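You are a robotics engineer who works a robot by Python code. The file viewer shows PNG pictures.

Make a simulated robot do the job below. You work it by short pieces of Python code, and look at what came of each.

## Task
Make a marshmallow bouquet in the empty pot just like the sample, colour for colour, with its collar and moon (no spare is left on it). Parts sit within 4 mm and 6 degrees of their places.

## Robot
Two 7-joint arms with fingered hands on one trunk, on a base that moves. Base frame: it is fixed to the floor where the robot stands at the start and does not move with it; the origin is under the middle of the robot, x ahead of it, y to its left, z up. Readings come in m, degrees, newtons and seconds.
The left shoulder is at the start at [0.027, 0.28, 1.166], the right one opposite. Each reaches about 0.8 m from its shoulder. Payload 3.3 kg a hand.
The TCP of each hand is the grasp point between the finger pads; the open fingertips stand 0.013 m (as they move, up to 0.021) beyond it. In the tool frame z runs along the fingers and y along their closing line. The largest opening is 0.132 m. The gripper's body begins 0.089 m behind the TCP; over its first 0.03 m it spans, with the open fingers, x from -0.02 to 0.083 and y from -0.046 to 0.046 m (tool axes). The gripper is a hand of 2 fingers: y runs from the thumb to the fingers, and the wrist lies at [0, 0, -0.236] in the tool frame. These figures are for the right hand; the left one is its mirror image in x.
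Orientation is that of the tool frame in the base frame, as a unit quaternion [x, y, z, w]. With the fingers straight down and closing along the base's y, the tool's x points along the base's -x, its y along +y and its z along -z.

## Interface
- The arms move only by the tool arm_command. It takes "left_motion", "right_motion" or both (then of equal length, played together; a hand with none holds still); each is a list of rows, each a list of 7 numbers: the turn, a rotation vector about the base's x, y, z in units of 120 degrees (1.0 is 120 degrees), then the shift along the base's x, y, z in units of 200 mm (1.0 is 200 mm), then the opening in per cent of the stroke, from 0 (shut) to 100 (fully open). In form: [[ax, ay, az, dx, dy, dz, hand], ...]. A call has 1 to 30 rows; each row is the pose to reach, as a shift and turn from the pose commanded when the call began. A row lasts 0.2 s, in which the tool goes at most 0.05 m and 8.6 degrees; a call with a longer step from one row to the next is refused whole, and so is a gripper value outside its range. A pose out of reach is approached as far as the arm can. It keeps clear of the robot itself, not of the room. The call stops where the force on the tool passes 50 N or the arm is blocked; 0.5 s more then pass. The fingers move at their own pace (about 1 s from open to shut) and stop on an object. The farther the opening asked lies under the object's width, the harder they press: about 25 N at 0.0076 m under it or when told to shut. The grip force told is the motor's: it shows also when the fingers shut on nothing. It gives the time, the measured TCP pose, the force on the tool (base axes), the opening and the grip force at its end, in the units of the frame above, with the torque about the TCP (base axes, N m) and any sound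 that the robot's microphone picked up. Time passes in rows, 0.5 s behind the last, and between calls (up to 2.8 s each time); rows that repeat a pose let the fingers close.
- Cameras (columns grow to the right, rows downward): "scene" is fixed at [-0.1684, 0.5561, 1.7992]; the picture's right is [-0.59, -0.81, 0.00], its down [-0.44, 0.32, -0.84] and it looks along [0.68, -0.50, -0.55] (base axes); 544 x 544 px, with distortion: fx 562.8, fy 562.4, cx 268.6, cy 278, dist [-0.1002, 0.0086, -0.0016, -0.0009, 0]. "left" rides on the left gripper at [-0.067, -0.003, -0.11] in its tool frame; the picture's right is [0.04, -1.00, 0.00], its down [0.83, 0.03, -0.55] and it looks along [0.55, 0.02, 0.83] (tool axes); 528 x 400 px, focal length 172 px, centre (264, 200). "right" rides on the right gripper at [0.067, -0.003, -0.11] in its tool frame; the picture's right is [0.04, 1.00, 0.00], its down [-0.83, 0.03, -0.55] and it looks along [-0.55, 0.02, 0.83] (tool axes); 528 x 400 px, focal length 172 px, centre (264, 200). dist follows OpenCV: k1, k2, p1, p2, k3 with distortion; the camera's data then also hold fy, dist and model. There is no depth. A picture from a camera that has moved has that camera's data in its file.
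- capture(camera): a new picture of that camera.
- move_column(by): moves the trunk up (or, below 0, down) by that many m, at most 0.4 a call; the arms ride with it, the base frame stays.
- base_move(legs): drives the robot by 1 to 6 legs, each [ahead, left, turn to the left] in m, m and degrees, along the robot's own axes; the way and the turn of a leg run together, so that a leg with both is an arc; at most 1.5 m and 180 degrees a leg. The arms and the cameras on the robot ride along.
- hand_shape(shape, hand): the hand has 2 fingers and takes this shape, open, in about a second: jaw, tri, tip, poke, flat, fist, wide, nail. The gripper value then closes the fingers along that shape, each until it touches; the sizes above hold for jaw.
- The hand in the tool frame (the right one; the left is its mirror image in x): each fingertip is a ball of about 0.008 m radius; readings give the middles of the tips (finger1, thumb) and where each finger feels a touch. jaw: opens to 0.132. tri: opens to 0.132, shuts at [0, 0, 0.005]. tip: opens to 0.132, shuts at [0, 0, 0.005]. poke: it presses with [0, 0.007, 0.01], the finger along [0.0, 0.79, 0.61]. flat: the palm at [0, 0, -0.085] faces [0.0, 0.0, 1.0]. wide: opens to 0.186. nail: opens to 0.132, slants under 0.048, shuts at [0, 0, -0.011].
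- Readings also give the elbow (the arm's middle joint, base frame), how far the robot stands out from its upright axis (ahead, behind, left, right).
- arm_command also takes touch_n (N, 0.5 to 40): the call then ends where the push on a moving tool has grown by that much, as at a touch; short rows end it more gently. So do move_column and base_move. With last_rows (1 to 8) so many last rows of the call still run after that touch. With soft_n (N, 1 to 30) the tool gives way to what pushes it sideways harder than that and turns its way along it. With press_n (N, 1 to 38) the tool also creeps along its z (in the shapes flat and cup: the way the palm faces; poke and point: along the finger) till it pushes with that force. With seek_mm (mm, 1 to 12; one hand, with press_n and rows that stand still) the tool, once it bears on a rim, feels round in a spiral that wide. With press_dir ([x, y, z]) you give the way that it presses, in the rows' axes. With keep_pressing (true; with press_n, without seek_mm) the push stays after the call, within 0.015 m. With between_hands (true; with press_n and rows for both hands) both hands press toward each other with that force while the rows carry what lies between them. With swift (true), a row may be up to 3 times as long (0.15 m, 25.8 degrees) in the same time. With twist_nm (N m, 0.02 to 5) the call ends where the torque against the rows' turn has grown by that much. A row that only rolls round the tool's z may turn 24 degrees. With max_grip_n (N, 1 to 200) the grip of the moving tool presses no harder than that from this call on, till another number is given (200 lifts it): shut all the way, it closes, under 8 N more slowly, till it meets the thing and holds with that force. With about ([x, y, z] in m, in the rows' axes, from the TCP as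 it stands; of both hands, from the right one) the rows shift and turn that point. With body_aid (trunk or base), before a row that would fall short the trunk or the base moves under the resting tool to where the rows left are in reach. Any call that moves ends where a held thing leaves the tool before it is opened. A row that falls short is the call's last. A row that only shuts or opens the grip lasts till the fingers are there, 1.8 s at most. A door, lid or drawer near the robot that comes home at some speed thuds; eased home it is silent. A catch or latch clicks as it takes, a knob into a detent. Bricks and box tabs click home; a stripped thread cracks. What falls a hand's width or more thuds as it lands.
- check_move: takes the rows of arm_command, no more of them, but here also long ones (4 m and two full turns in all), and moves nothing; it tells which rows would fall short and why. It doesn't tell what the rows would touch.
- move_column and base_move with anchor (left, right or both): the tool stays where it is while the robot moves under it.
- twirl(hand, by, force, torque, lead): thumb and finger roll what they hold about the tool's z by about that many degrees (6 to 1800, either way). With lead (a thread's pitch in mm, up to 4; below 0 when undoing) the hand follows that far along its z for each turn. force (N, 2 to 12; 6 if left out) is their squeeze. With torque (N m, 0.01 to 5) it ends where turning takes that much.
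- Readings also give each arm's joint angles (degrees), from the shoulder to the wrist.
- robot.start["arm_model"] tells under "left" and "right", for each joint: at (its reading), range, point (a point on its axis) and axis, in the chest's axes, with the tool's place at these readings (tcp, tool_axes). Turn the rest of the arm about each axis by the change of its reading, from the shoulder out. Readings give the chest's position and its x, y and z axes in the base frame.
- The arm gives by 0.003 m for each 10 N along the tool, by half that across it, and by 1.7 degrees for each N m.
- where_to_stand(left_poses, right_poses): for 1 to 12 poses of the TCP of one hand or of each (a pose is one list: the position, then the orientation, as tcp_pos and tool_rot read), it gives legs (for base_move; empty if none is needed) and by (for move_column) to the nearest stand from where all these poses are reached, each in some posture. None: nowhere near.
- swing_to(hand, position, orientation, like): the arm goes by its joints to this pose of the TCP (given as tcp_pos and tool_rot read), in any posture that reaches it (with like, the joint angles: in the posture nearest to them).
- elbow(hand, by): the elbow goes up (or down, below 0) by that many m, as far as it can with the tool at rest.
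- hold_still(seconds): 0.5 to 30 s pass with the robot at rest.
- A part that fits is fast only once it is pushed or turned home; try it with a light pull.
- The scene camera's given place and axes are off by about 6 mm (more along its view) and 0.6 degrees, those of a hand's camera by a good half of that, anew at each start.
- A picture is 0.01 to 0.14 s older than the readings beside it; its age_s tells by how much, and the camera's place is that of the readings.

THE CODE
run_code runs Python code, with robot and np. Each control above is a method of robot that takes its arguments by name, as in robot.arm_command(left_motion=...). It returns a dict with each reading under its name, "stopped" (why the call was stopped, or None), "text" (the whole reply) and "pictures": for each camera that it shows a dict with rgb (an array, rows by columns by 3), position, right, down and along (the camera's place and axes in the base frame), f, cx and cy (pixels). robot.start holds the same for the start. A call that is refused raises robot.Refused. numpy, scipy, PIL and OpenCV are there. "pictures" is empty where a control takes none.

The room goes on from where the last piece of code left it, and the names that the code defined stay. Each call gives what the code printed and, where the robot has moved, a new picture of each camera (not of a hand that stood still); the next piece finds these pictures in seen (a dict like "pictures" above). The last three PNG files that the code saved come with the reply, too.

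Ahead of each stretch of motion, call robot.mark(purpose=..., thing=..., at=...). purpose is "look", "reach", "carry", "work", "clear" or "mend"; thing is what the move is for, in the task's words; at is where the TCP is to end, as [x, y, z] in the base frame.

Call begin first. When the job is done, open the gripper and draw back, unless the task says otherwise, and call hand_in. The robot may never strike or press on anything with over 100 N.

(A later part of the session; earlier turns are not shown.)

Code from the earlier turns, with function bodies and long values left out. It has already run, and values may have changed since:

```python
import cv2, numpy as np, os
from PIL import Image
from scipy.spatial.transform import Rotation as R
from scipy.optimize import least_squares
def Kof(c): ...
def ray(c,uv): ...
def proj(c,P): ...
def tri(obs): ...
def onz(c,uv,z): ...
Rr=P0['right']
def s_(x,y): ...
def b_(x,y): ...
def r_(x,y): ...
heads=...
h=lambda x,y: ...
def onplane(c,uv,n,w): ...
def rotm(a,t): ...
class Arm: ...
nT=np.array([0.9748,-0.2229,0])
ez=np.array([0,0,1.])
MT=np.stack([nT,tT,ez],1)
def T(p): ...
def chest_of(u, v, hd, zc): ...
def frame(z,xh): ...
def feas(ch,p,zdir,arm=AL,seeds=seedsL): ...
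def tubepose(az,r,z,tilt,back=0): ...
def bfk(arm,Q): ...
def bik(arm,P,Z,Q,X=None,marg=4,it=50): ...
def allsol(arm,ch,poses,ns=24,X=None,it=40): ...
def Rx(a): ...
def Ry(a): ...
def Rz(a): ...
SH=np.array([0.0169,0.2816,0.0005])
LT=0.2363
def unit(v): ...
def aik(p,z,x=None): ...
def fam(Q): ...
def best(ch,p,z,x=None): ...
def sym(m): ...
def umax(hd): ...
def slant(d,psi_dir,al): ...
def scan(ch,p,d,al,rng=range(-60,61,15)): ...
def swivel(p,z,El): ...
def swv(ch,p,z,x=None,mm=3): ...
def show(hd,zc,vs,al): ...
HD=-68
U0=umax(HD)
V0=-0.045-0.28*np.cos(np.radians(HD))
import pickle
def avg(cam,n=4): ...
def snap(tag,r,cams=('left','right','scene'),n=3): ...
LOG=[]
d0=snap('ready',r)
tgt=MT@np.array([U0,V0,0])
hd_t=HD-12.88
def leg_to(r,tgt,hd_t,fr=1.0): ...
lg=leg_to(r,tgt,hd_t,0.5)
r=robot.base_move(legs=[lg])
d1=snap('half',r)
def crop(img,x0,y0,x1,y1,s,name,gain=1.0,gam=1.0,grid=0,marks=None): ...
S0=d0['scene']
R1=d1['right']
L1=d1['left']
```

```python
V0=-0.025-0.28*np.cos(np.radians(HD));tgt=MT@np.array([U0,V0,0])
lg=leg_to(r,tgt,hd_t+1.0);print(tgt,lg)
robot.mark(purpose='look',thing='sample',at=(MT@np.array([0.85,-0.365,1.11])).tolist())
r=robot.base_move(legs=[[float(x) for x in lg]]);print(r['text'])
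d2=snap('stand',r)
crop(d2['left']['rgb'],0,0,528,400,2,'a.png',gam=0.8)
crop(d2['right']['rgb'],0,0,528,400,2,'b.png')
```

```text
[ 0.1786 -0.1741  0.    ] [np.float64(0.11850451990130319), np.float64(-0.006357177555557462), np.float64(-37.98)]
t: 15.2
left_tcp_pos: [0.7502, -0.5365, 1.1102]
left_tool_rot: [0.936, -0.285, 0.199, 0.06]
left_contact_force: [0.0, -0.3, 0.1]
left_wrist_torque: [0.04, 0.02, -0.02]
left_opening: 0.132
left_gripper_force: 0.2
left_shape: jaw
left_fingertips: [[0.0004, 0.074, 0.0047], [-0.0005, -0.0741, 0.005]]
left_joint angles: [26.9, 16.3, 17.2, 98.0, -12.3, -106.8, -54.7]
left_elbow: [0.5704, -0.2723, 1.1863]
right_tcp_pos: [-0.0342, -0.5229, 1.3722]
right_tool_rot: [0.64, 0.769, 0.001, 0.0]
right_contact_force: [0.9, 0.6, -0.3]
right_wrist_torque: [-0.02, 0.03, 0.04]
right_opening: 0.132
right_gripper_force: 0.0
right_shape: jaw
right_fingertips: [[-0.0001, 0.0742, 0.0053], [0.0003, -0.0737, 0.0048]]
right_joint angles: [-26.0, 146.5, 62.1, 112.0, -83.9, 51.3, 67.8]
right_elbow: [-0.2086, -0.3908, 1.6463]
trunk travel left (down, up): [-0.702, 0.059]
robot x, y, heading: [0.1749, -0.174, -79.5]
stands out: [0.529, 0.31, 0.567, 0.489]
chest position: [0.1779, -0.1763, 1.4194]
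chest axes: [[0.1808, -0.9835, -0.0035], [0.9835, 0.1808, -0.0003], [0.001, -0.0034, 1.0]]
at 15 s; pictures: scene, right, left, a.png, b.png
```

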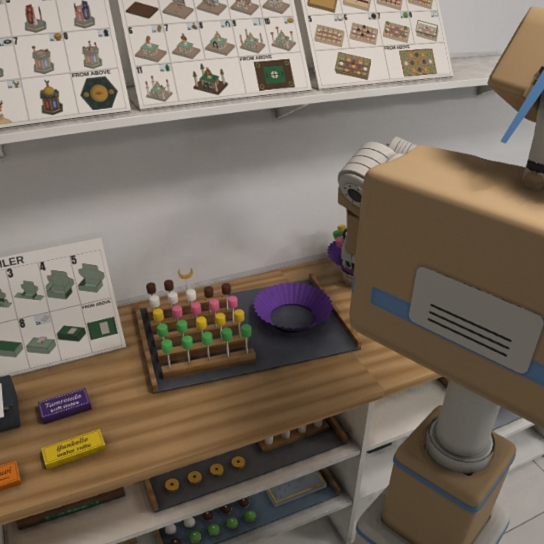

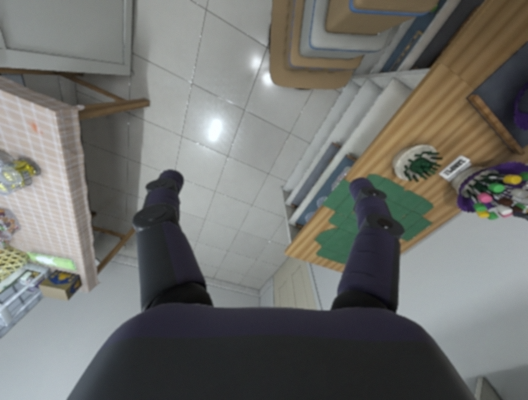

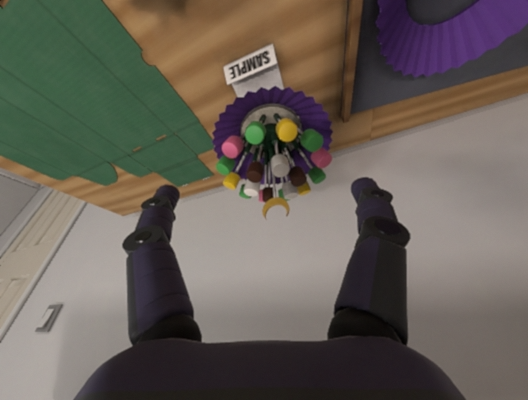

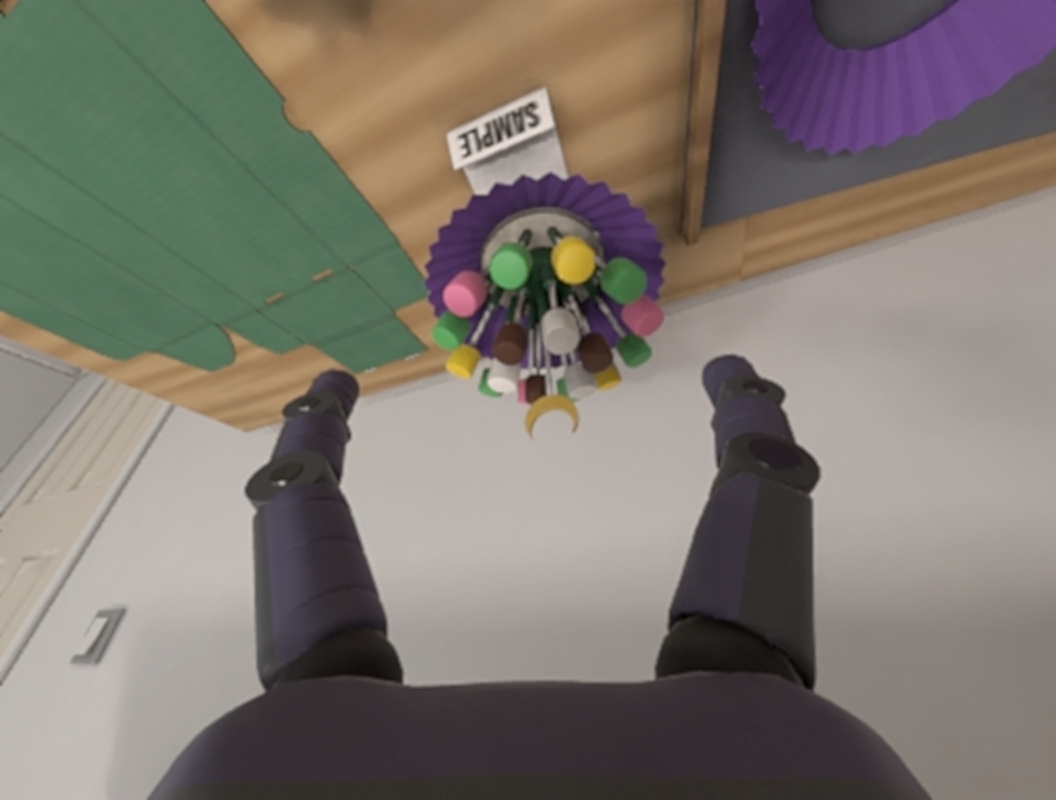

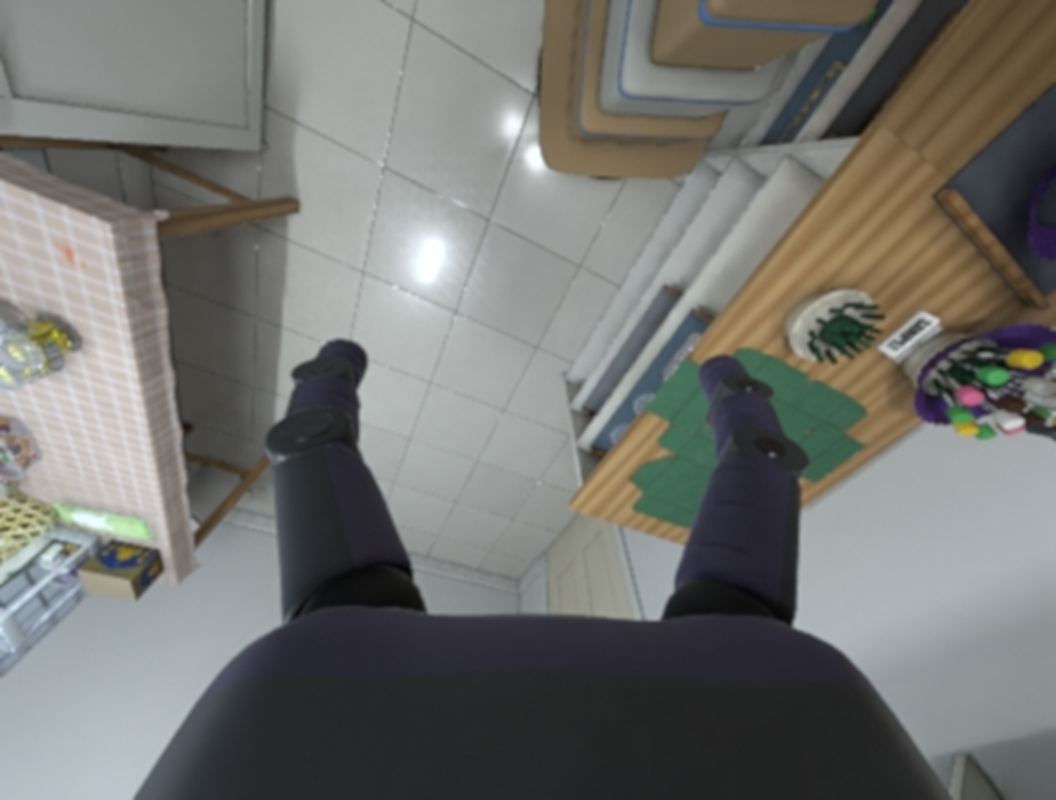

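```python
L2=d2['left'];R2=d2['right']
crop(L2['rgb'],205,80,345,225,7,'a.png',gam=0.75,grid=10)
crop(R2['rgb'],385,135,528,230,7,'b.png',gam=0.85,grid=10)
crop(d2['scene']['rgb'],245,270,345,345,10,'c.png',gam=0.7,grid=10)
```

```text
at 15 s; pictures: a.png, b.png, c.png
```

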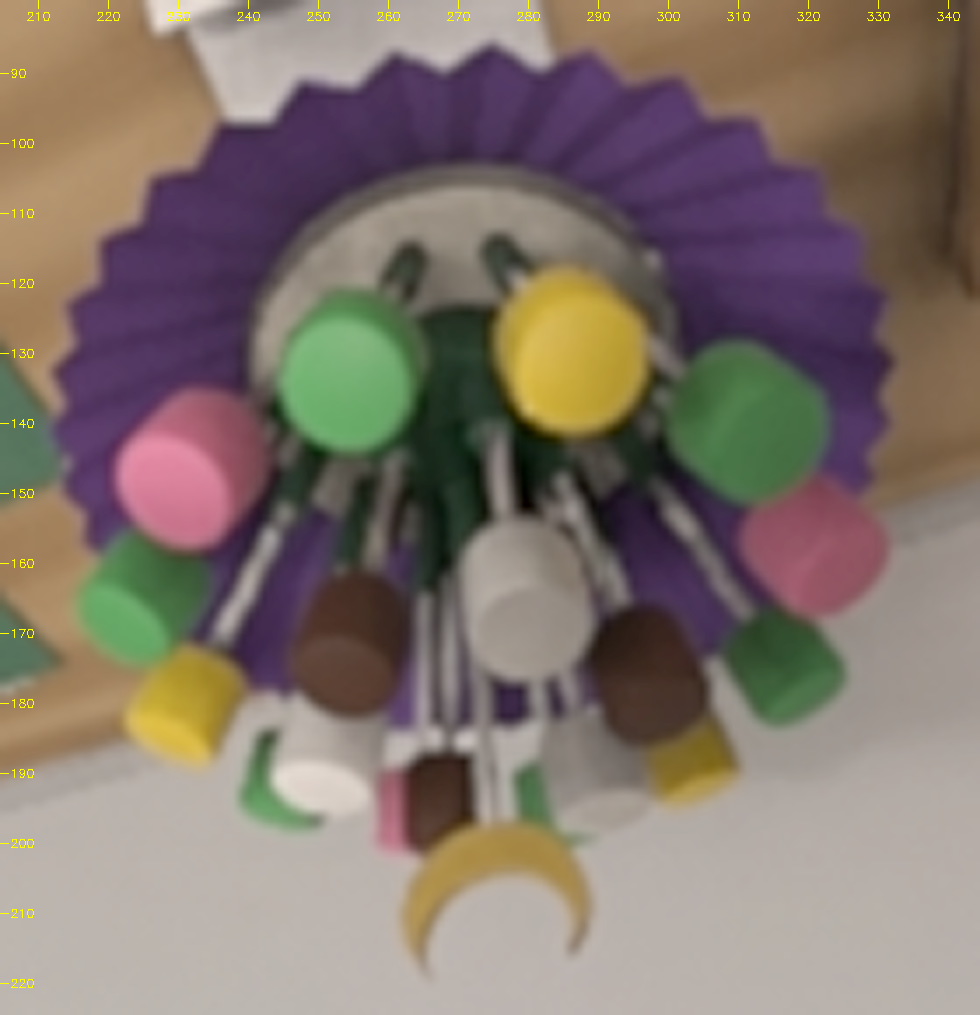

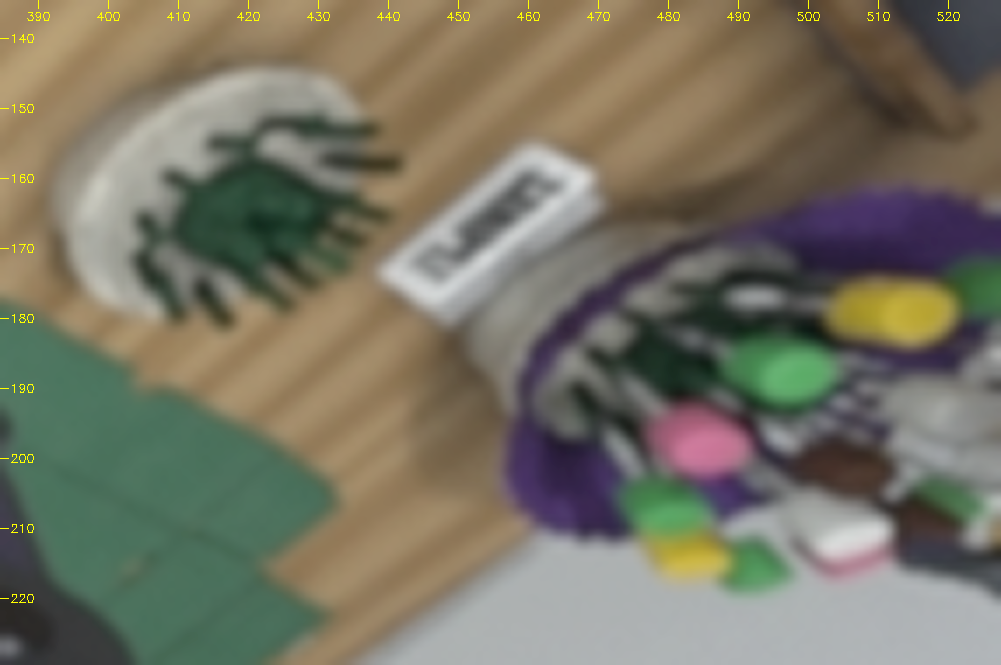

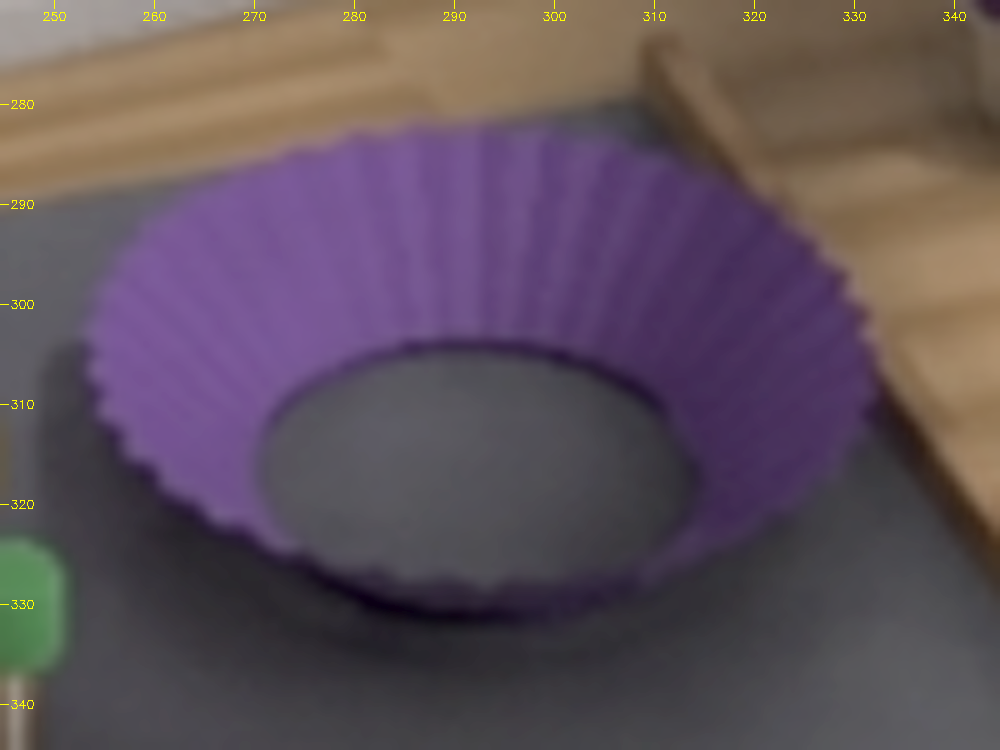

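```python
from scipy.spatial import cKDTree
from skimage import measure
```

```text
Traceback (most recent call last):
  File "code21", line 3, in <module>
    from skimage import measure
ModuleNotFoundError: No module named 'skimage'
at 15 s; pictures: none, as the robot has not moved
```

```python
from scipy.spatial import cKDTree
from scipy import ndimage as ndi
def purp(img):
    f=img.astype(np.float32)+4;return (np.minimum(f[...,2],f[...,0]*1.4)-f[...,1])/f.sum(2)*3
def contour_pts(val,thr,roi,up=4,minlen=30):
    x0,y0,x1,y1=roi;v=cv2.resize(val[y0:y1,x0:x1],None,fx=up,fy=up,interpolation=cv2.INTER_CUBIC)
    cs,_=cv2.findContours((v>thr).astype(np.uint8),cv2.RETR_LIST,cv2.CHAIN_APPROX_NONE)
    o=[]
    for c in cs:
        if len(c)<minlen*up: continue
        c=c[::up,0].astype(float);k=(c[:,0]>2)&(c[:,1]>2)&(c[:,0]<v.shape[1]-3)&(c[:,1]<v.shape[0]-3)
        o.append((c[k]+.5)/up-.5+[x0,y0])
    return np.concatenate(o)
TH=np.linspace(0,2*np.pi,721)
def circ(c,rad,ax=ez):
    F=frame(ax,[1,0,0]);return c+rad*(np.cos(TH)[:,None]*F[:,0]+np.sin(TH)[:,None]*F[:,1])
views=[(d2['scene'],(248,275,338,338)),(L1,(0,0,168,142)),(L2,(368,0,528,85)),(Rr,(218,248,295,298))]
cps=[contour_pts(purp(c['rgb']),0.3,roi) for c,roi in views]
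def res(x):
    o=[]
    for (c,roi),pts in zip(views,cps):
        a=proj(c,circ(np.array([x[0],x[1],x[2]]),x[3]));b=proj(c,circ(np.array([x[0],x[1],x[4]]),x[5]))
        o.append(cKDTree(np.vstack([a,b])).query(pts)[0])
    return np.concatenate(o)
s=least_squares(res,[0.84,-0.277,0.79,0.057,0.83,0.103],loss='soft_l1',x_scale=0.01,diff_step=2e-4);xc=s.x;print(xc,T([xc[0],xc[1],0]),np.median(res(xc)))
ims=[]
for i,((c,roi),pts) in enumerate(zip(views[:3],cps)):
    a=proj(c,circ(np.array([xc[0],xc[1],xc[2]]),xc[3]));b=proj(c,circ(np.array([xc[0],xc[1],xc[4]]),xc[5]))
    crop(c['rgb'],*roi,6,'abc'[i]+'.png',gam=0.7,marks=[(a,(255,255,0),'l'),(b,(0,255,255),'l')])
```

```text
[ 0.8175 -0.2825  0.8317  0.0632  0.8772  0.1132] [ 0.8599 -0.0931  0.    ] 0.9849536096523648
at 15 s; pictures: a.png, b.png, c.png
```

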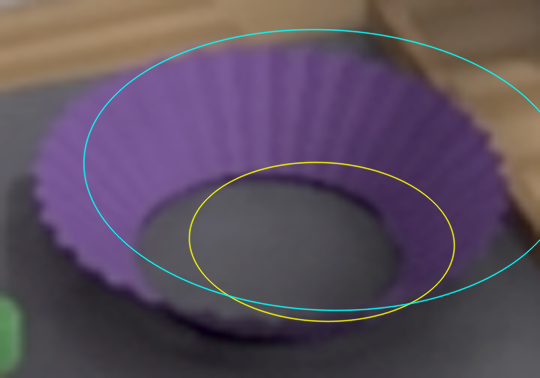

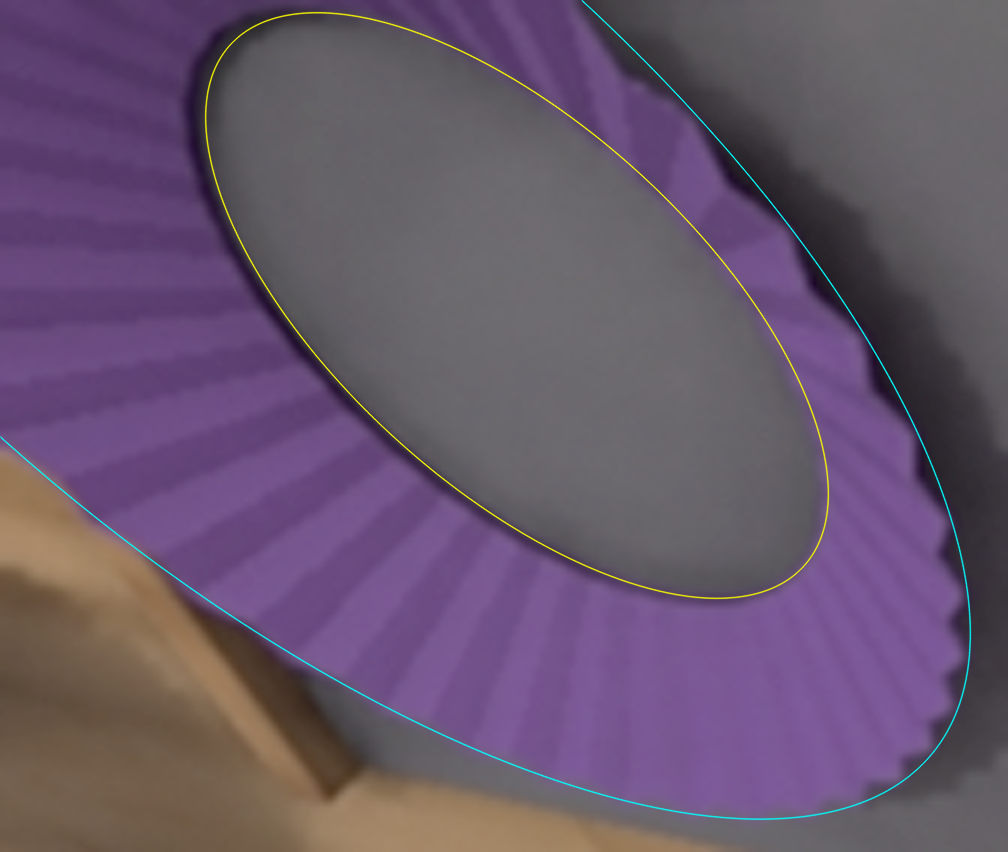

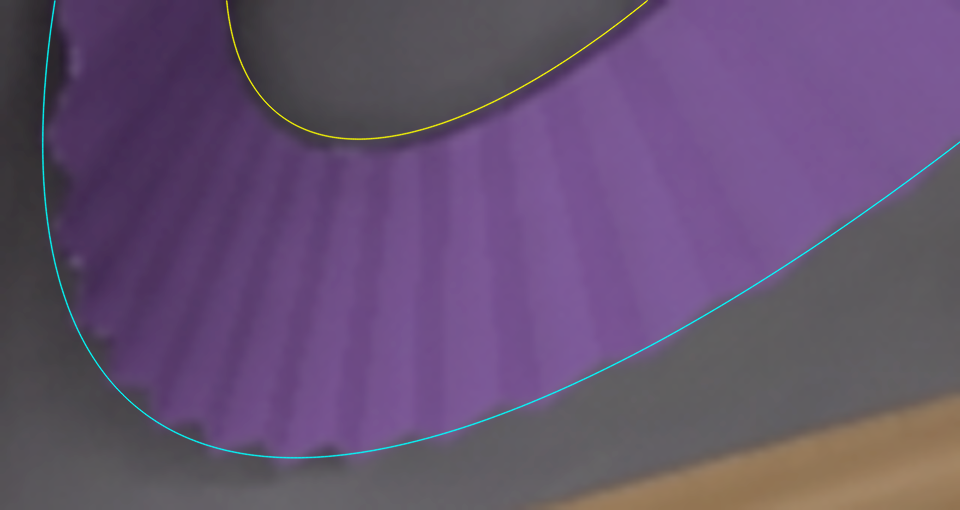

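```python
def lab(img): return cv2.cvtColor(img.astype(np.float32)/255,cv2.COLOR_RGB2Lab)
def blob(c,uv,rad,dbg=False):
    img=c['rgb'].astype(np.float32)+6;ch_=img/img.sum(2,keepdims=True)
    x,y=int(round(uv[0])),int(round(uv[1]));ref=ch_[y-1:y+2,x-1:x+2].mean((0,1))
    x0,y0=max(0,x-rad),max(0,y-rad);sub=ch_[y0:y+rad+1,x0:x+rad+1]
    sub=cv2.resize(sub,None,fx=4,fy=4,interpolation=cv2.INTER_CUBIC)
    dd=np.linalg.norm(sub-ref,axis=2);thr=0.5*np.linalg.norm(ref-np.array([.39,.33,.28]))
    m=dd<thr;m=ndi.binary_opening(m,iterations=3);lb,n=ndi.label(m);k=lb==lb[(y-y0)*4+2,(x-x0)*4+2]
    yy,xx=np.nonzero(ndi.binary_fill_holes(k));return np.array([(xx.mean()+.5)/4-.5+x0,(yy.mean()+.5)/4-.5+y0])
L1h={'G':[(700,176),(641,148),(571,116),(490,80),(396,38),(643,256),(591,237)],'Y':[(532,216),(466,194),(392,168),(602,312)],'P':[(556,299),(506,284),(450,270),(388,251)],'W':[(573,351),(531,343),(487,331)],'B':[(439,320),(387,309),(549,383),(513,376)]}
OBS={}  # name -> list of (cam, stand, kind, uv)
def add(n,c,st,kind,uv): OBS.setdefault(n,[]).append((c,st,kind,np.array(uv,float)))
for k in heads:
    for i,(a,b) in enumerate(zip(heads[k],L1h[k])):
        ua,ub=np.array(s_(*a)),np.array(h(*b))
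        if k in 'GYP':
            va,vb=blob(S0,ua,8),blob(L1,ub,22)
            if np.linalg.norm(va-ua)<1:ua=va
            if np.linalg.norm(vb-ub)<1.5:ub=vb
        add(k+str(i),S0,0,'s',ua);add(k+str(i),L1,1,'l',ub)
for n,p in [('G4',(894,447)),('Y2',(853,490)),('P3',(816,525)),('Y1',(904,501))]: add(n,Rr,0,'r',r_(*p))
crop(R1['rgb'],420,120,528,235,8,'a.png',grid=10)
crop(L1['rgb'],0,0,130,160,6,'b.png',grid=10,gam=0.7)
crop(S0['rgb'],290,250,420,370,8,'c.png',grid=10,gam=0.8)
```

```text
at 15 s; pictures: a.png, b.png, c.png
```

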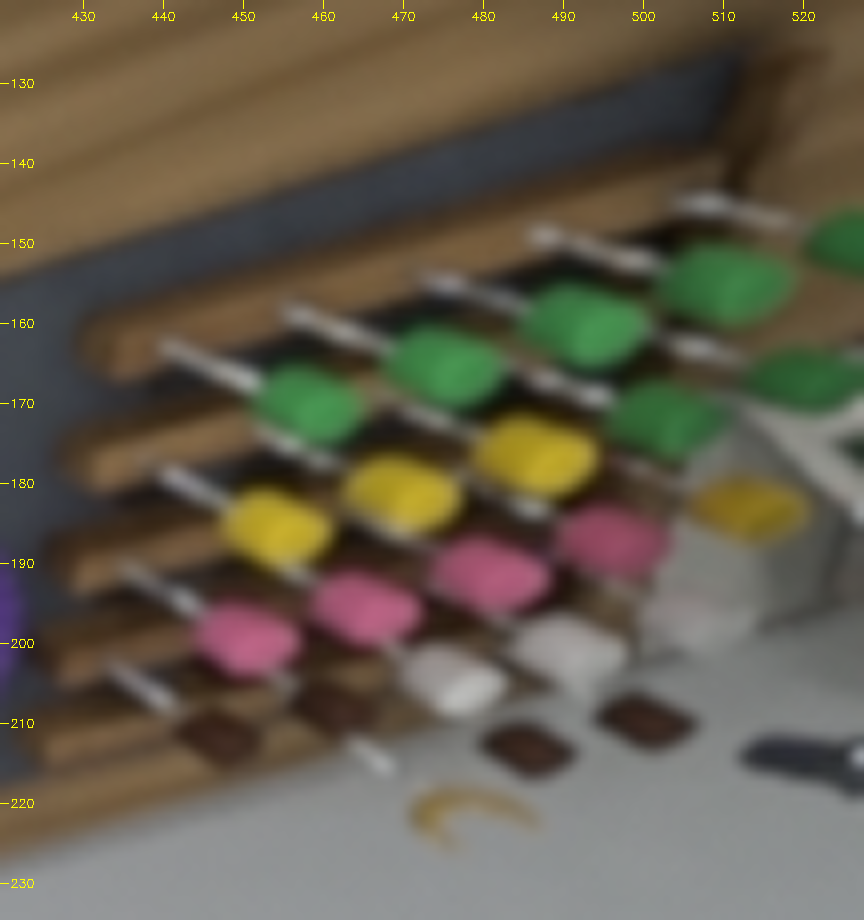

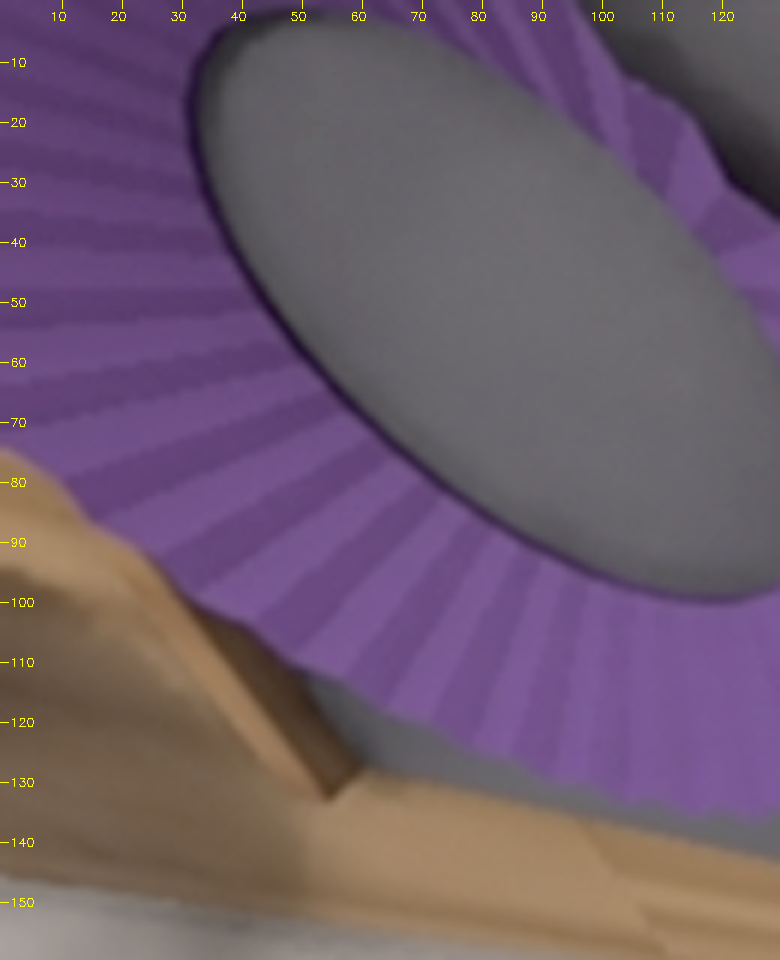

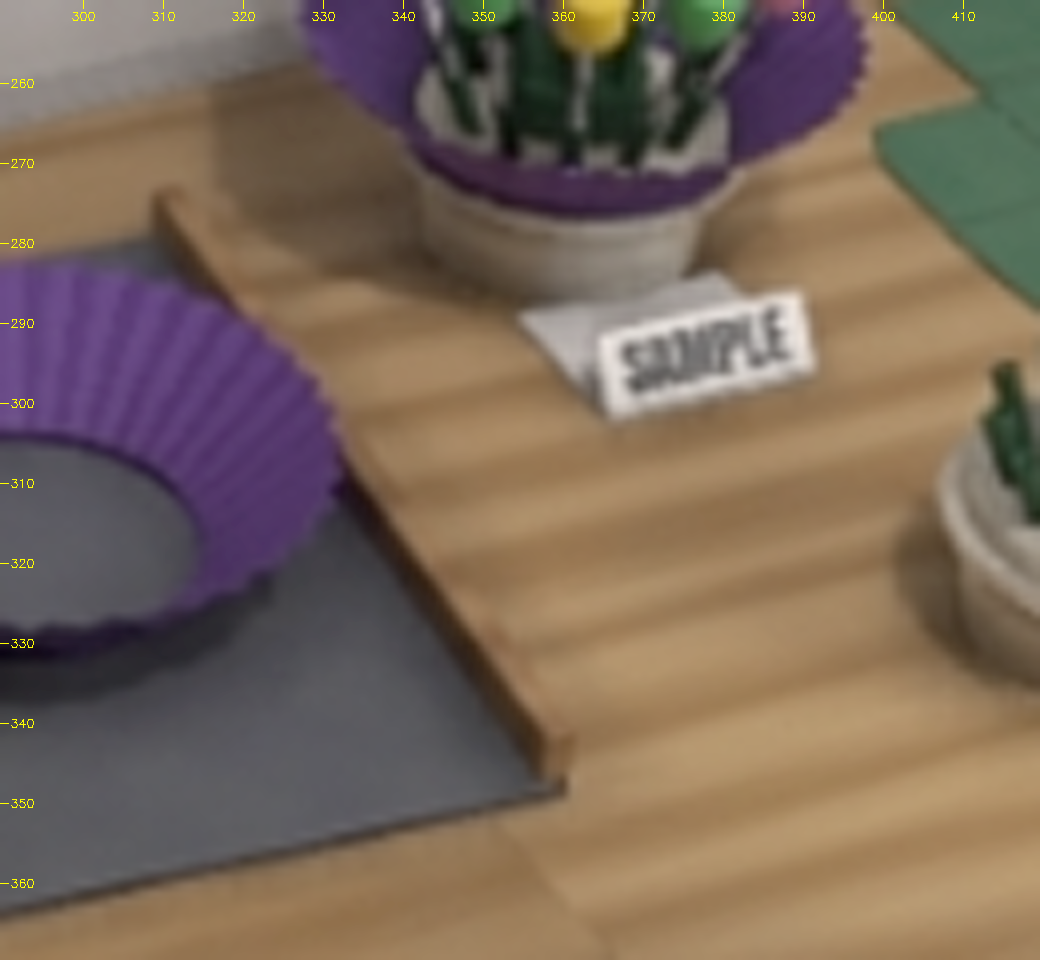

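```python
def cc(x0,y0,s): return lambda x,y:(x0+(x+.5)/s-.5,y0+(y+.5)/s-.5)
f=cc(420,120,8)
for n,p in {'G4':(308,404),'G3':(444,366),'G2':(584,326),'G1':(724,284),'G6':(666,418),'Y2':(277,529),'Y1':(403,494),'Y0':(535,456),'Y3':(751,509),'P3':(248,639),'P2':(367,609),'P1':(490,575),'P0':(613,541),'W2':(454,680),'B1':(219,738),'B3':(528,750),'B2':(646,721)}.items(): add(n,R1,1,'r',f(*p))
f=cc(205,80,7);g=cc(385,135,7)
smp={'sY0':((363.4,249.9),(573,352),(346,246.3),(892,312)),'sG1':((377.5,249.4),(352,372),(335.7,247.9),(778,372)),'sP2':((387.6,245.1),(192,468),(327,251.9),(700,440)),
'sG3':((391.5,238),(143,598),(321.4,257.5),(665,508)),'sY4':((386.8,232),(186,705),(321.7,263),None),'sG11':((349.3,247),(748,424),None,None),'sP10':((339.7,241),(815,547),None,None),'sG9':((336.7,234),(785,668),None,None),
'sW0':((364.5,235.3),(524,598),(344.5,257.5),None),'sB1':((376,233),(351,643),(335,259.7),(843,465)),'sB5':((353,231.3),(651,675),None,None)}
for n,(a,b,c_,d_) in smp.items():
    add(n,S0,0,'s',a);add(n,L2,2,'l',f(*b))
    if c_: add(n,R1,1,'r',c_)
    if d_: add(n,R2,2,'r',g(*d_))
for n,a,b in [('k1',(365.6,301.7),(544,88)),('k2',(391.3,295.5),(447,133)),('k3',(389.5,286),(455,169)),('k4',(364.3,290.5),(555,126))]:
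    add(n,S0,0,'s',a);add(n,L2,2,'l',h(*b))
add('k1',R2,2,'r',g(538,141));add('k2',R2,2,'r',g(379,270));add('k1',R1,1,'r',(333,215));add('k2',R1,1,'r',(314.7,220.5))
add('tr',S0,0,'s',(309,274));add('tr',L1,1,'l',(54.5,132.7));add('tr',L2,2,'l',h(686,243))
def adj(c,m,st=None):
    F=np.stack([c['right'],c['down'],c['along']],1);F2=F@R.from_rotvec(m[3:6]).as_matrix();p=c['position']+F@m[:3]
    if st is not None:
        o,dx=st;Rw=rotm(ez,dx[2]);p=Rw@(p-o)+o+[dx[0],dx[1],0];F2=Rw@F2
    c=dict(c);c['position']=p;c['right'],c['down'],c['along']=F2.T;return c
names=list(OBS);X0=np.array([tri([(c,uv) for c,st,k,uv in OBS[n]])[0] for n in names])
org={0:np.zeros(3),1:np.array([0.1275,-0.0694,0])}
def getc(x,c,st,k): return adj(c,x[{'s':0,'l':6,'r':12}[k]:][:6],None if st==2 else (org[st],x[18+3*st:21+3*st]))
def resb(x):
    o=[];cache={}
    for i,n in enumerate(names):
        for c,st,k,uv in OBS[n]:
            if id(c) not in cache: cache[id(c)]=getc(x,c,st,k)
            o.append((proj(cache[id(c)],x[24+3*i:27+3*i])[0]-uv)/0.35)
    pr=np.r_[x[:3]/0.005,x[3:6]/0.007,x[6:9]/0.0025,x[9:12]/0.004,x[12:15]/0.0025,x[15:18]/0.004,x[18:24]/0.03]
    zs=np.array([x[24+3*i+2] for i,n in enumerate(names) if n[0] in 'GYPWB'])
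    return np.r_[np.concatenate(o),pr,(zs-zs.mean())/0.0005]
s=least_squares(resb,np.r_[np.zeros(24),X0.ravel()],loss='soft_l1',x_scale=0.01);xb=s.x
print('rms px',np.sqrt(np.mean(resb(xb)**2))*0.35)
print('scene',xb[:6],'\nleft',xb[6:12],'\nright',xb[12:18],'\nstand0',xb[18:20],np.degrees(xb[20]),'stand1',xb[21:23],np.degrees(xb[23]))
PT={n:xb[24+3*i:27+3*i] for i,n in enumerate(names)}
for n in names: print(n,PT[n],T(PT[n]))
```

```text
rms px 0.2045150989575586
scene [ 0.0021  0.0004  0.0003  0.0027  0.0159 -0.0005] 
left [ 0.0015 -0.0016  0.0003 -0.0031  0.004   0.0075] 
right [-0.0003  0.0044 -0.0002 -0.0048 -0.0022  0.0014] 
stand0 [0.0168 0.0145] -0.8935571157367963 stand1 [0.011  0.0079] -0.7144831115094327
G0 [0.8222 0.1193 0.9271] [0.7749 0.2996 0.9271]
G1 [0.8068 0.0731 0.9271] [0.7702 0.2511 0.9271]
G2 [0.79   0.0261 0.9271] [0.7643 0.2015 0.9271]
G3 [ 0.7739 -0.0216  0.9271] [0.7592 0.1515 0.9271]
G4 [ 0.7568 -0.0688  0.9271] [0.753  0.1016 0.9271]
G5 [0.8834 0.0974 0.9271] [0.8394 0.2919 0.9271]
G6 [0.867 0.051 0.927] [0.8338 0.243  0.927 ]
Y0 [0.8516 0.004  0.9272] [0.8293 0.1938 0.9272]
Y1 [ 0.8354 -0.0435  0.927 ] [0.8241 0.1438 0.927 ]
Y2 [ 0.8194 -0.09    0.927 ] [0.8188 0.0949 0.927 ]
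Y3 [0.9458 0.0749 0.9273] [0.9052 0.2839 0.9273]
P0 [0.9301 0.0284 0.9269] [0.9004 0.235  0.9269]
P1 [ 0.9131 -0.0183  0.9271] [0.8941 0.1857 0.9271]
P2 [ 0.8966 -0.0654  0.9271] [0.8886 0.1361 0.9271]
P3 [ 0.8789 -0.1119  0.927 ] [0.8816 0.0868 0.927 ]
W0 [1.0058 0.0544 0.9271] [0.9683 0.2772 0.9271]
W1 [0.9912 0.0066 0.927 ] [0.9647 0.2274 0.927 ]
W2 [ 0.9727 -0.0397  0.9271] [0.957  0.1781 0.9271]
B0 [ 0.956  -0.0863  0.927 ] [0.9512 0.1289 0.927 ]
B1 [ 0.9411 -0.1336  0.9269] [0.9472 0.0795 0.9269]
B2 [1.0687 0.0316 0.9271] [1.0347 0.269  0.9271]
B3 [ 1.0524 -0.0149  0.927 ] [1.0292 0.2201 0.927 ]
sY0 [ 0.809  -0.5333  0.9708] [ 0.9075 -0.3395  0.9708]
sG1 [ 0.7865 -0.5714  0.9705] [ 0.894  -0.3816  0.9705]
sP2 [ 0.7832 -0.6127  0.9726] [ 0.9001 -0.4227  0.9726]
sG3 [ 0.8045 -0.6516  0.9723] [ 0.9295 -0.4558  0.9723]
sY4 [ 0.84   -0.6716  0.973 ] [ 0.9685 -0.4674  0.973 ]
sG11 [ 0.8458 -0.5117  0.972 ] [ 0.9386 -0.3102  0.972 ]
sP10 [ 0.8879 -0.5128  0.9731] [ 0.9798 -0.302   0.9731]
sG9 [ 0.9239 -0.5346  0.9744] [ 1.0198 -0.3152  0.9744]
sW0 [ 0.8375 -0.5644  0.9976] [ 0.9422 -0.3635  0.9976]
sB1 [ 0.8266 -0.6035  0.9968] [ 0.9403 -0.4041  0.9968]
sB5 [ 0.8755 -0.5533  0.9995] [ 0.9767 -0.3442  0.9995]
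k1 [ 0.7593 -0.5146  0.8203] [ 0.8549 -0.3324  0.8203]
k2 [ 0.7337 -0.601   0.8196] [ 0.8492 -0.4224  0.8196]
k3 [ 0.7517 -0.6069  0.8441] [ 0.868  -0.4241  0.8441]
k4 [ 0.775  -0.5177  0.8519] [ 0.8709 -0.3319  0.8519]
tr [ 0.9567 -0.4604  0.8383] [ 1.0352 -0.2355  0.8383]
at 15 s; pictures: none, as the robot has not moved
```

```python
def resb0(x):
    x=x.copy();x[18:24]=0;return resb(x)
s0=least_squares(resb0,xb,loss='soft_l1',x_scale=0.01);print(s.cost,s0.cost,s0.x[:18],s0.x[24:27])
def fitcollar(xx):
    vs=[getc(xx,S0,0,'s'),getc(xx,L1,1,'l'),getc(xx,L2,2,'l'),getc(xx,Rr,0,'r')]
    def res(x):
        o=[]
        for c,pts,w in zip(vs,cps,(1,1,1,.5)):
            a=proj(c,circ(np.array([x[0],x[1],x[2]]),x[3]));b=proj(c,circ(np.array([x[0],x[1],x[4]]),x[5]))
            o.append(w*cKDTree(np.vstack([a,b])).query(pts)[0])
        return np.concatenate(o)
    q=least_squares(res,[0.82,-0.28,0.815,0.06,0.86,0.108],loss='soft_l1',x_scale=0.01,diff_step=2e-4);print(q.x,T([q.x[0],q.x[1],0]),np.median(res(q.x)));return q.x,vs
x0b=s0.x.copy();x0b[18:24]=0
fitcollar(x0b);xc,vs=fitcollar(xb)
for i in range(3):
    c=vs[i];a=proj(c,circ(np.array([xc[0],xc[1],xc[2]]),xc[3]));b=proj(c,circ(np.array([xc[0],xc[1],xc[4]]),xc[5]))
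    crop(c['rgb'],*views[i][1],6,'abc'[i]+'.png',gam=0.7,marks=[(a,(255,255,0),'l'),(b,(0,255,255),'l')])
print('pot',tri([(getc(xb,R1,1,'r'),(303,202)),(getc(xb,R2,2,'r'),g(216,190))]))
```

```text
36.663881207781735 39.77452079462754 [ 0.0013  0.0005  0.0023  0.0052  0.0132 -0.001   0.0002 -0.0008  0.0008 -0.0063  0.0062  0.0023 -0.0017  0.0066 -0.0001 -0.0081 -0.0014 -0.0009] [0.8099 0.1183 0.9278]
[ 0.8211 -0.2806  0.8299  0.0631  0.8763  0.1134] [ 0.863  -0.0905  0.    ] 0.5637328045706996
[ 0.8245 -0.2784  0.8299  0.062   0.8757  0.1127] [ 0.8658 -0.0876  0.    ] 0.4670573522015569
pot (array([ 0.5707, -0.573 ,  0.853 ]), [array([ 0.1, -0.1]), array([-0. ,  0.2])])
at 15 s; pictures: a.png, b.png, c.png
```

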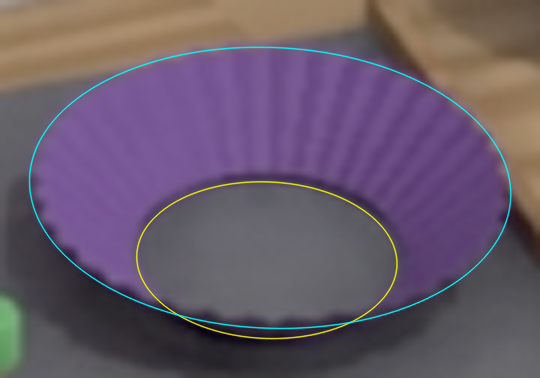

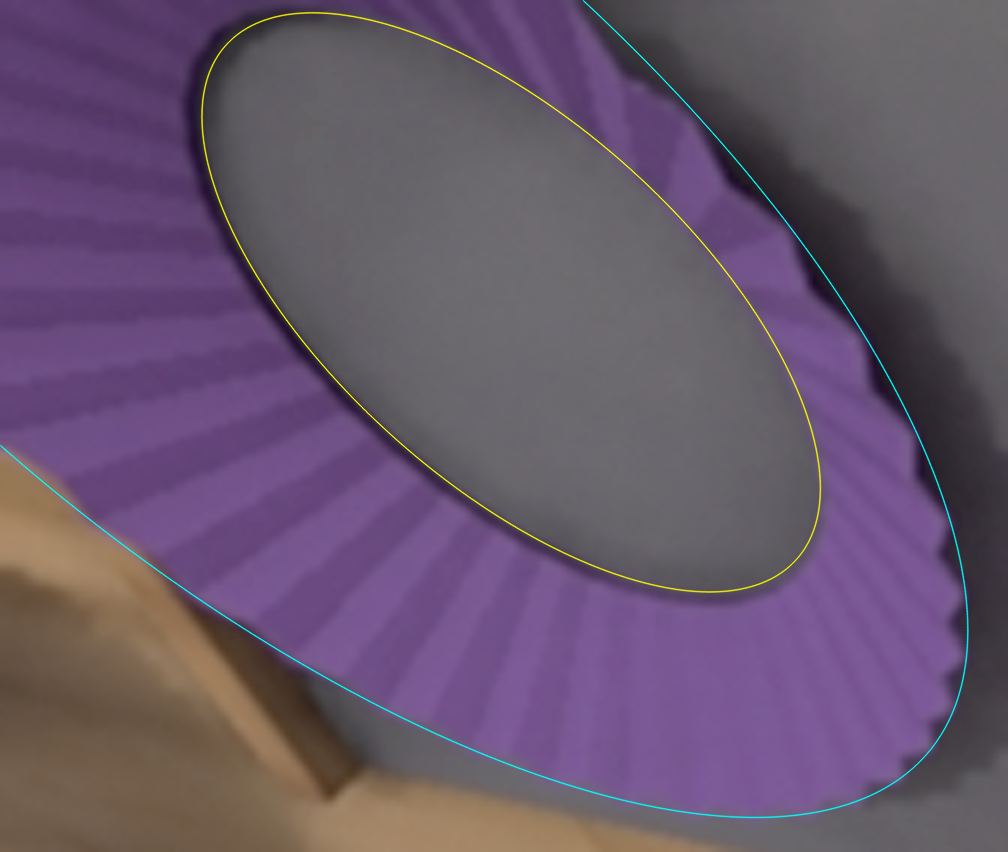

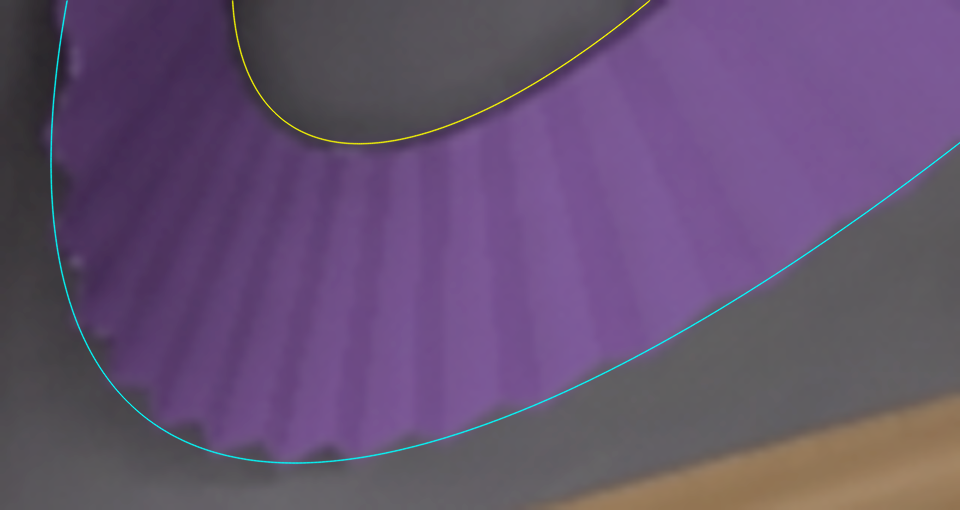

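```python
XB=x0b.copy()
PT={n:XB[24+3*i:27+3*i] for i,n in enumerate(names)}
Sc=adj(S0,XB[:6])
print('edge',[round(T(onz(adj(Rr,XB[12:18]),h(*p),0.82))[0],3) for p in [(150,272),(515,357),(890,442)]],'wall',[round(T(onz(Sc,h(*p),0.82))[0],3) for p in [(240,610),(600,530),(880,462)]])
w=np.mean([T(onz(Sc,h(*p),0.82))[0] for p in [(240,610),(600,530),(880,462)]])
zs=onplane(Sc,h(1030,105),nT,w)[2];print('shelf top',zs,T(onz(Sc,h(620,200),zs-0.022)),T(onplane(Sc,h(556,237),nT,w)))
POT=np.array([0.569,-0.574,0.905])
CH=(np.array(r['chest position']),np.array(r['chest axes']).T);print(CH)
Mi=np.diag([1,-1,1.])
def aikR(ch,p,Rt):
    pl=Mi@(ch[1].T@(p-ch[0]))+[0,0.002,0];zl=Mi@ch[1].T@Rt[:,2];xl=-Mi@ch[1].T@Rt[:,0]
    Q,El,mg=aik(pl,zl,xl);return Q,swivel(pl,zl,El),mg
def pose(r,side): return np.array(r[side+'_tcp_pos']),R.from_quat(r[side+'_tool_rot']).as_matrix()
Q,sw,mg=aikR(CH,*pose(r,'right'));print(Q[np.argmin(np.abs(Q-r['right_joint angles']).sum(1))] if len(Q) else None)
pR,RR_=pose(r,'right');FcR=RR_.T@np.stack([R2['right'],R2['down'],R2['along']],1);pcR=RR_.T@(R2['position']-pR);print(FcR,pcR)
shR=CH[0]+CH[1]@(Mi@SH)
best_=[]
for az in range(180,216,5):
  for el in (20,25):
    for dist in (0.2,0.22,0.24,0.26,0.28,0.3):
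      dv=MT@np.array([np.cos(np.radians(az))*np.cos(np.radians(el)),np.sin(np.radians(az))*np.cos(np.radians(el)),np.sin(np.radians(el))]);C=POT+dist*dv
      for px in ((420,150),(108,150),(400,110),(128,110)):
        a=unit(np.array([(px[0]-264)/172.4,(px[1]-200)/172.4,1]))
        Fa=frame(a,[1,0,0])
        for ro in range(0,360,20):
            Fw=frame(-dv,ez)@rotm(ez,np.radians(ro));Rt=Fw@Fa.T@FcR.T;p=C-Rt@pcR;W=p-LT*Rt[:,2]
            if np.linalg.norm(W-shR)>0.55 or np.linalg.norm((p-POT)[:2])<0.19 or p[2]<0.89: continue
            Q,sw,mg=aikR(CH,p,Rt);k=(np.abs(sw)<70)&(Q[:,1]<90)
            if k.any() and mg[k].max()>5:
                i=np.argmax(np.where(k,mg,-1));best_.append((dist,az,el,px,ro,p,Rt,Q[i],mg[i]))
best_.sort(key=lambda t:t[0])
for t in best_[:25]: print(t[:5],T(t[5]),T(t[6][:,2]).round(2),t[7].round(),round(t[8]))
```

```text
edge [np.float64(0.508), np.float64(0.504), np.float64(0.494)] wall [np.float64(1.134), np.float64(1.127), np.float64(1.138)]
shelf top 1.4566830082253919 [ 0.903  -0.1374  1.4347] [ 1.1329 -0.1614  1.3221]
(array([ 0.1779, -0.1763,  1.4194]), array([[ 0.1808,  0.9835,  0.001 ],
       [-0.9835,  0.1808, -0.0034],
       [-0.0035, -0.0003,  1.    ]]))
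[-26.3748 146.7288  61.6498 111.1099 -84.      51.0565  66.9783]
[[ 0.0398 -0.8334 -0.5514]
 [ 0.9992  0.0345  0.02  ]
 [ 0.0023 -0.5518  0.834 ]] [ 0.0684 -0.003  -0.1111]
(0.28, 180, 20, (420, 150), 300) [ 0.505  -0.5203  0.9555] [ 0.48 -0.39 -0.78] [ 46. -16. -77.  44. -14. -45.  -8.] 7
(0.28, 180, 20, (400, 110), 320) [ 0.5052 -0.5191  0.9537] [ 0.6  -0.29 -0.75] [ 47. -10. -79.  48. -18. -34.  11.] 13
(0.28, 180, 20, (400, 110), 340) [ 0.4954 -0.5088  0.9268] [ 0.57 -0.1  -0.81] [ 48. -16. -66.  29. -30. -22.  17.] 7
(0.28, 180, 20, (128, 110), 180) [ 0.4866 -0.3761  0.9042] [ 0.57 -0.1  -0.82] [  33.  -11.  -79.   58.  -18.  -41. -140.] 12
(0.28, 180, 20, (128, 110), 200) [ 0.4946 -0.3563  0.9262] [ 0.57  0.1  -0.82] [  47.  -12.  -88.   55.  -34.  -24. -100.] 11
(0.28, 180, 20, (128, 110), 220) [ 0.5044 -0.3458  0.9533] [ 0.59  0.29 -0.75] [ 46. -14. -76.  48. -44. -13. -94.] 9
(0.28, 180, 25, (400, 110), 320) [ 0.5102 -0.5191  0.969 ] [ 0.53 -0.29 -0.8 ] [ 51. -14. -76.  45. -26. -38.  13.] 9
(0.28, 180, 25, (128, 110), 120) [ 0.4809 -0.4631  0.9076] [ 0.65 -0.55 -0.52] [ 26. -16. -96.  39.  32. -28. 154.] 7
(0.28, 180, 25, (128, 110), 140) [ 0.4786 -0.4329  0.9027] [ 0.58 -0.45 -0.68] [  40.  -13. -109.   54.    8.  -47. -160.] 10
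(0.28, 180, 25, (128, 110), 160) [ 0.4808 -0.4027  0.9074] [ 0.53 -0.29 -0.8 ] [  35.  -12.  -88.   59.   -6.  -49. -156.] 11
(0.28, 180, 25, (128, 110), 180) [ 0.4873 -0.3761  0.9213] [ 0.5  -0.1  -0.86] [  37.  -14.  -77.   58.  -28.  -47. -133.] 9
(0.28, 180, 25, (128, 110), 200) [ 0.4972 -0.3563  0.9425] [ 0.5   0.1  -0.86] [  47.  -16.  -78.   52.  -44.  -31. -103.] 7
(0.28, 185, 20, (108, 150), 200) [ 0.4815 -0.3913  0.905 ] [ 0.44 -0.03 -0.9 ] [  38.  -17.  -69.   46.  -34.  -41. -129.] 6
(0.28, 185, 20, (400, 110), 320) [ 0.5134 -0.5342  0.9537] [ 0.62 -0.23 -0.75] [ 46. -14. -66.  38. -20. -28.  -7.] 9
(0.28, 185, 20, (128, 110), 180) [ 0.4824 -0.3934  0.9042] [ 0.58 -0.05 -0.82] [  36.   -9.  -77.   56.  -24.  -35. -141.] 14
(0.28, 185, 20, (128, 110), 200) [ 0.4887 -0.373   0.9262] [ 0.56  0.15 -0.82] [  43.  -12.  -75.   51.  -40.  -24. -117.] 11
(0.28, 185, 20, (128, 110), 220) [ 0.4975 -0.3616  0.9533] [ 0.56  0.34 -0.75] [  46.  -17.  -61.   36.  -52.  -15. -112.] 6
(0.28, 185, 25, (108, 150), 160) [ 0.4779 -0.4488  0.9022] [ 0.49 -0.45 -0.75] [  37.  -15.  -95.   49.    4.  -49. -161.] 8
(0.28, 185, 25, (108, 150), 180) [ 0.4778 -0.4183  0.9076] [ 0.41 -0.26 -0.87] [  35.  -17.  -76.   51.  -16.  -53. -150.] 6
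(0.28, 185, 25, (400, 110), 320) [ 0.5183 -0.5338  0.969 ] [ 0.55 -0.24 -0.8 ] [ 51. -18. -68.  34. -26. -32.  -1.] 5
(0.28, 185, 25, (128, 110), 120) [ 0.4843 -0.4806  0.9076] [ 0.7  -0.49 -0.52] [ 22. -14. -74.  42.  24. -16. 133.] 9
(0.28, 185, 25, (128, 110), 140) [ 0.4794 -0.4507  0.9027] [ 0.62 -0.39 -0.68] [ 27. -10. -80.  54.  14. -36. 160.] 12
(0.28, 185, 25, (128, 110), 160) [ 0.479  -0.4204  0.9074] [ 0.55 -0.25 -0.8 ] [  38.   -9.  -86.   59.  -12.  -44. -157.] 14
(0.28, 185, 25, (128, 110), 180) [ 0.4831 -0.3934  0.9213] [ 0.5  -0.06 -0.86] [  38.  -12.  -73.   56.  -32.  -43. -139.] 11
(0.28, 185, 25, (128, 110), 200) [ 0.4912 -0.3728  0.9425] [ 0.49  0.14 -0.86] [  37.  -18.  -53.   48.  -46.  -43. -133.] 5
at 15 s; pictures: none, as the robot has not moved
```

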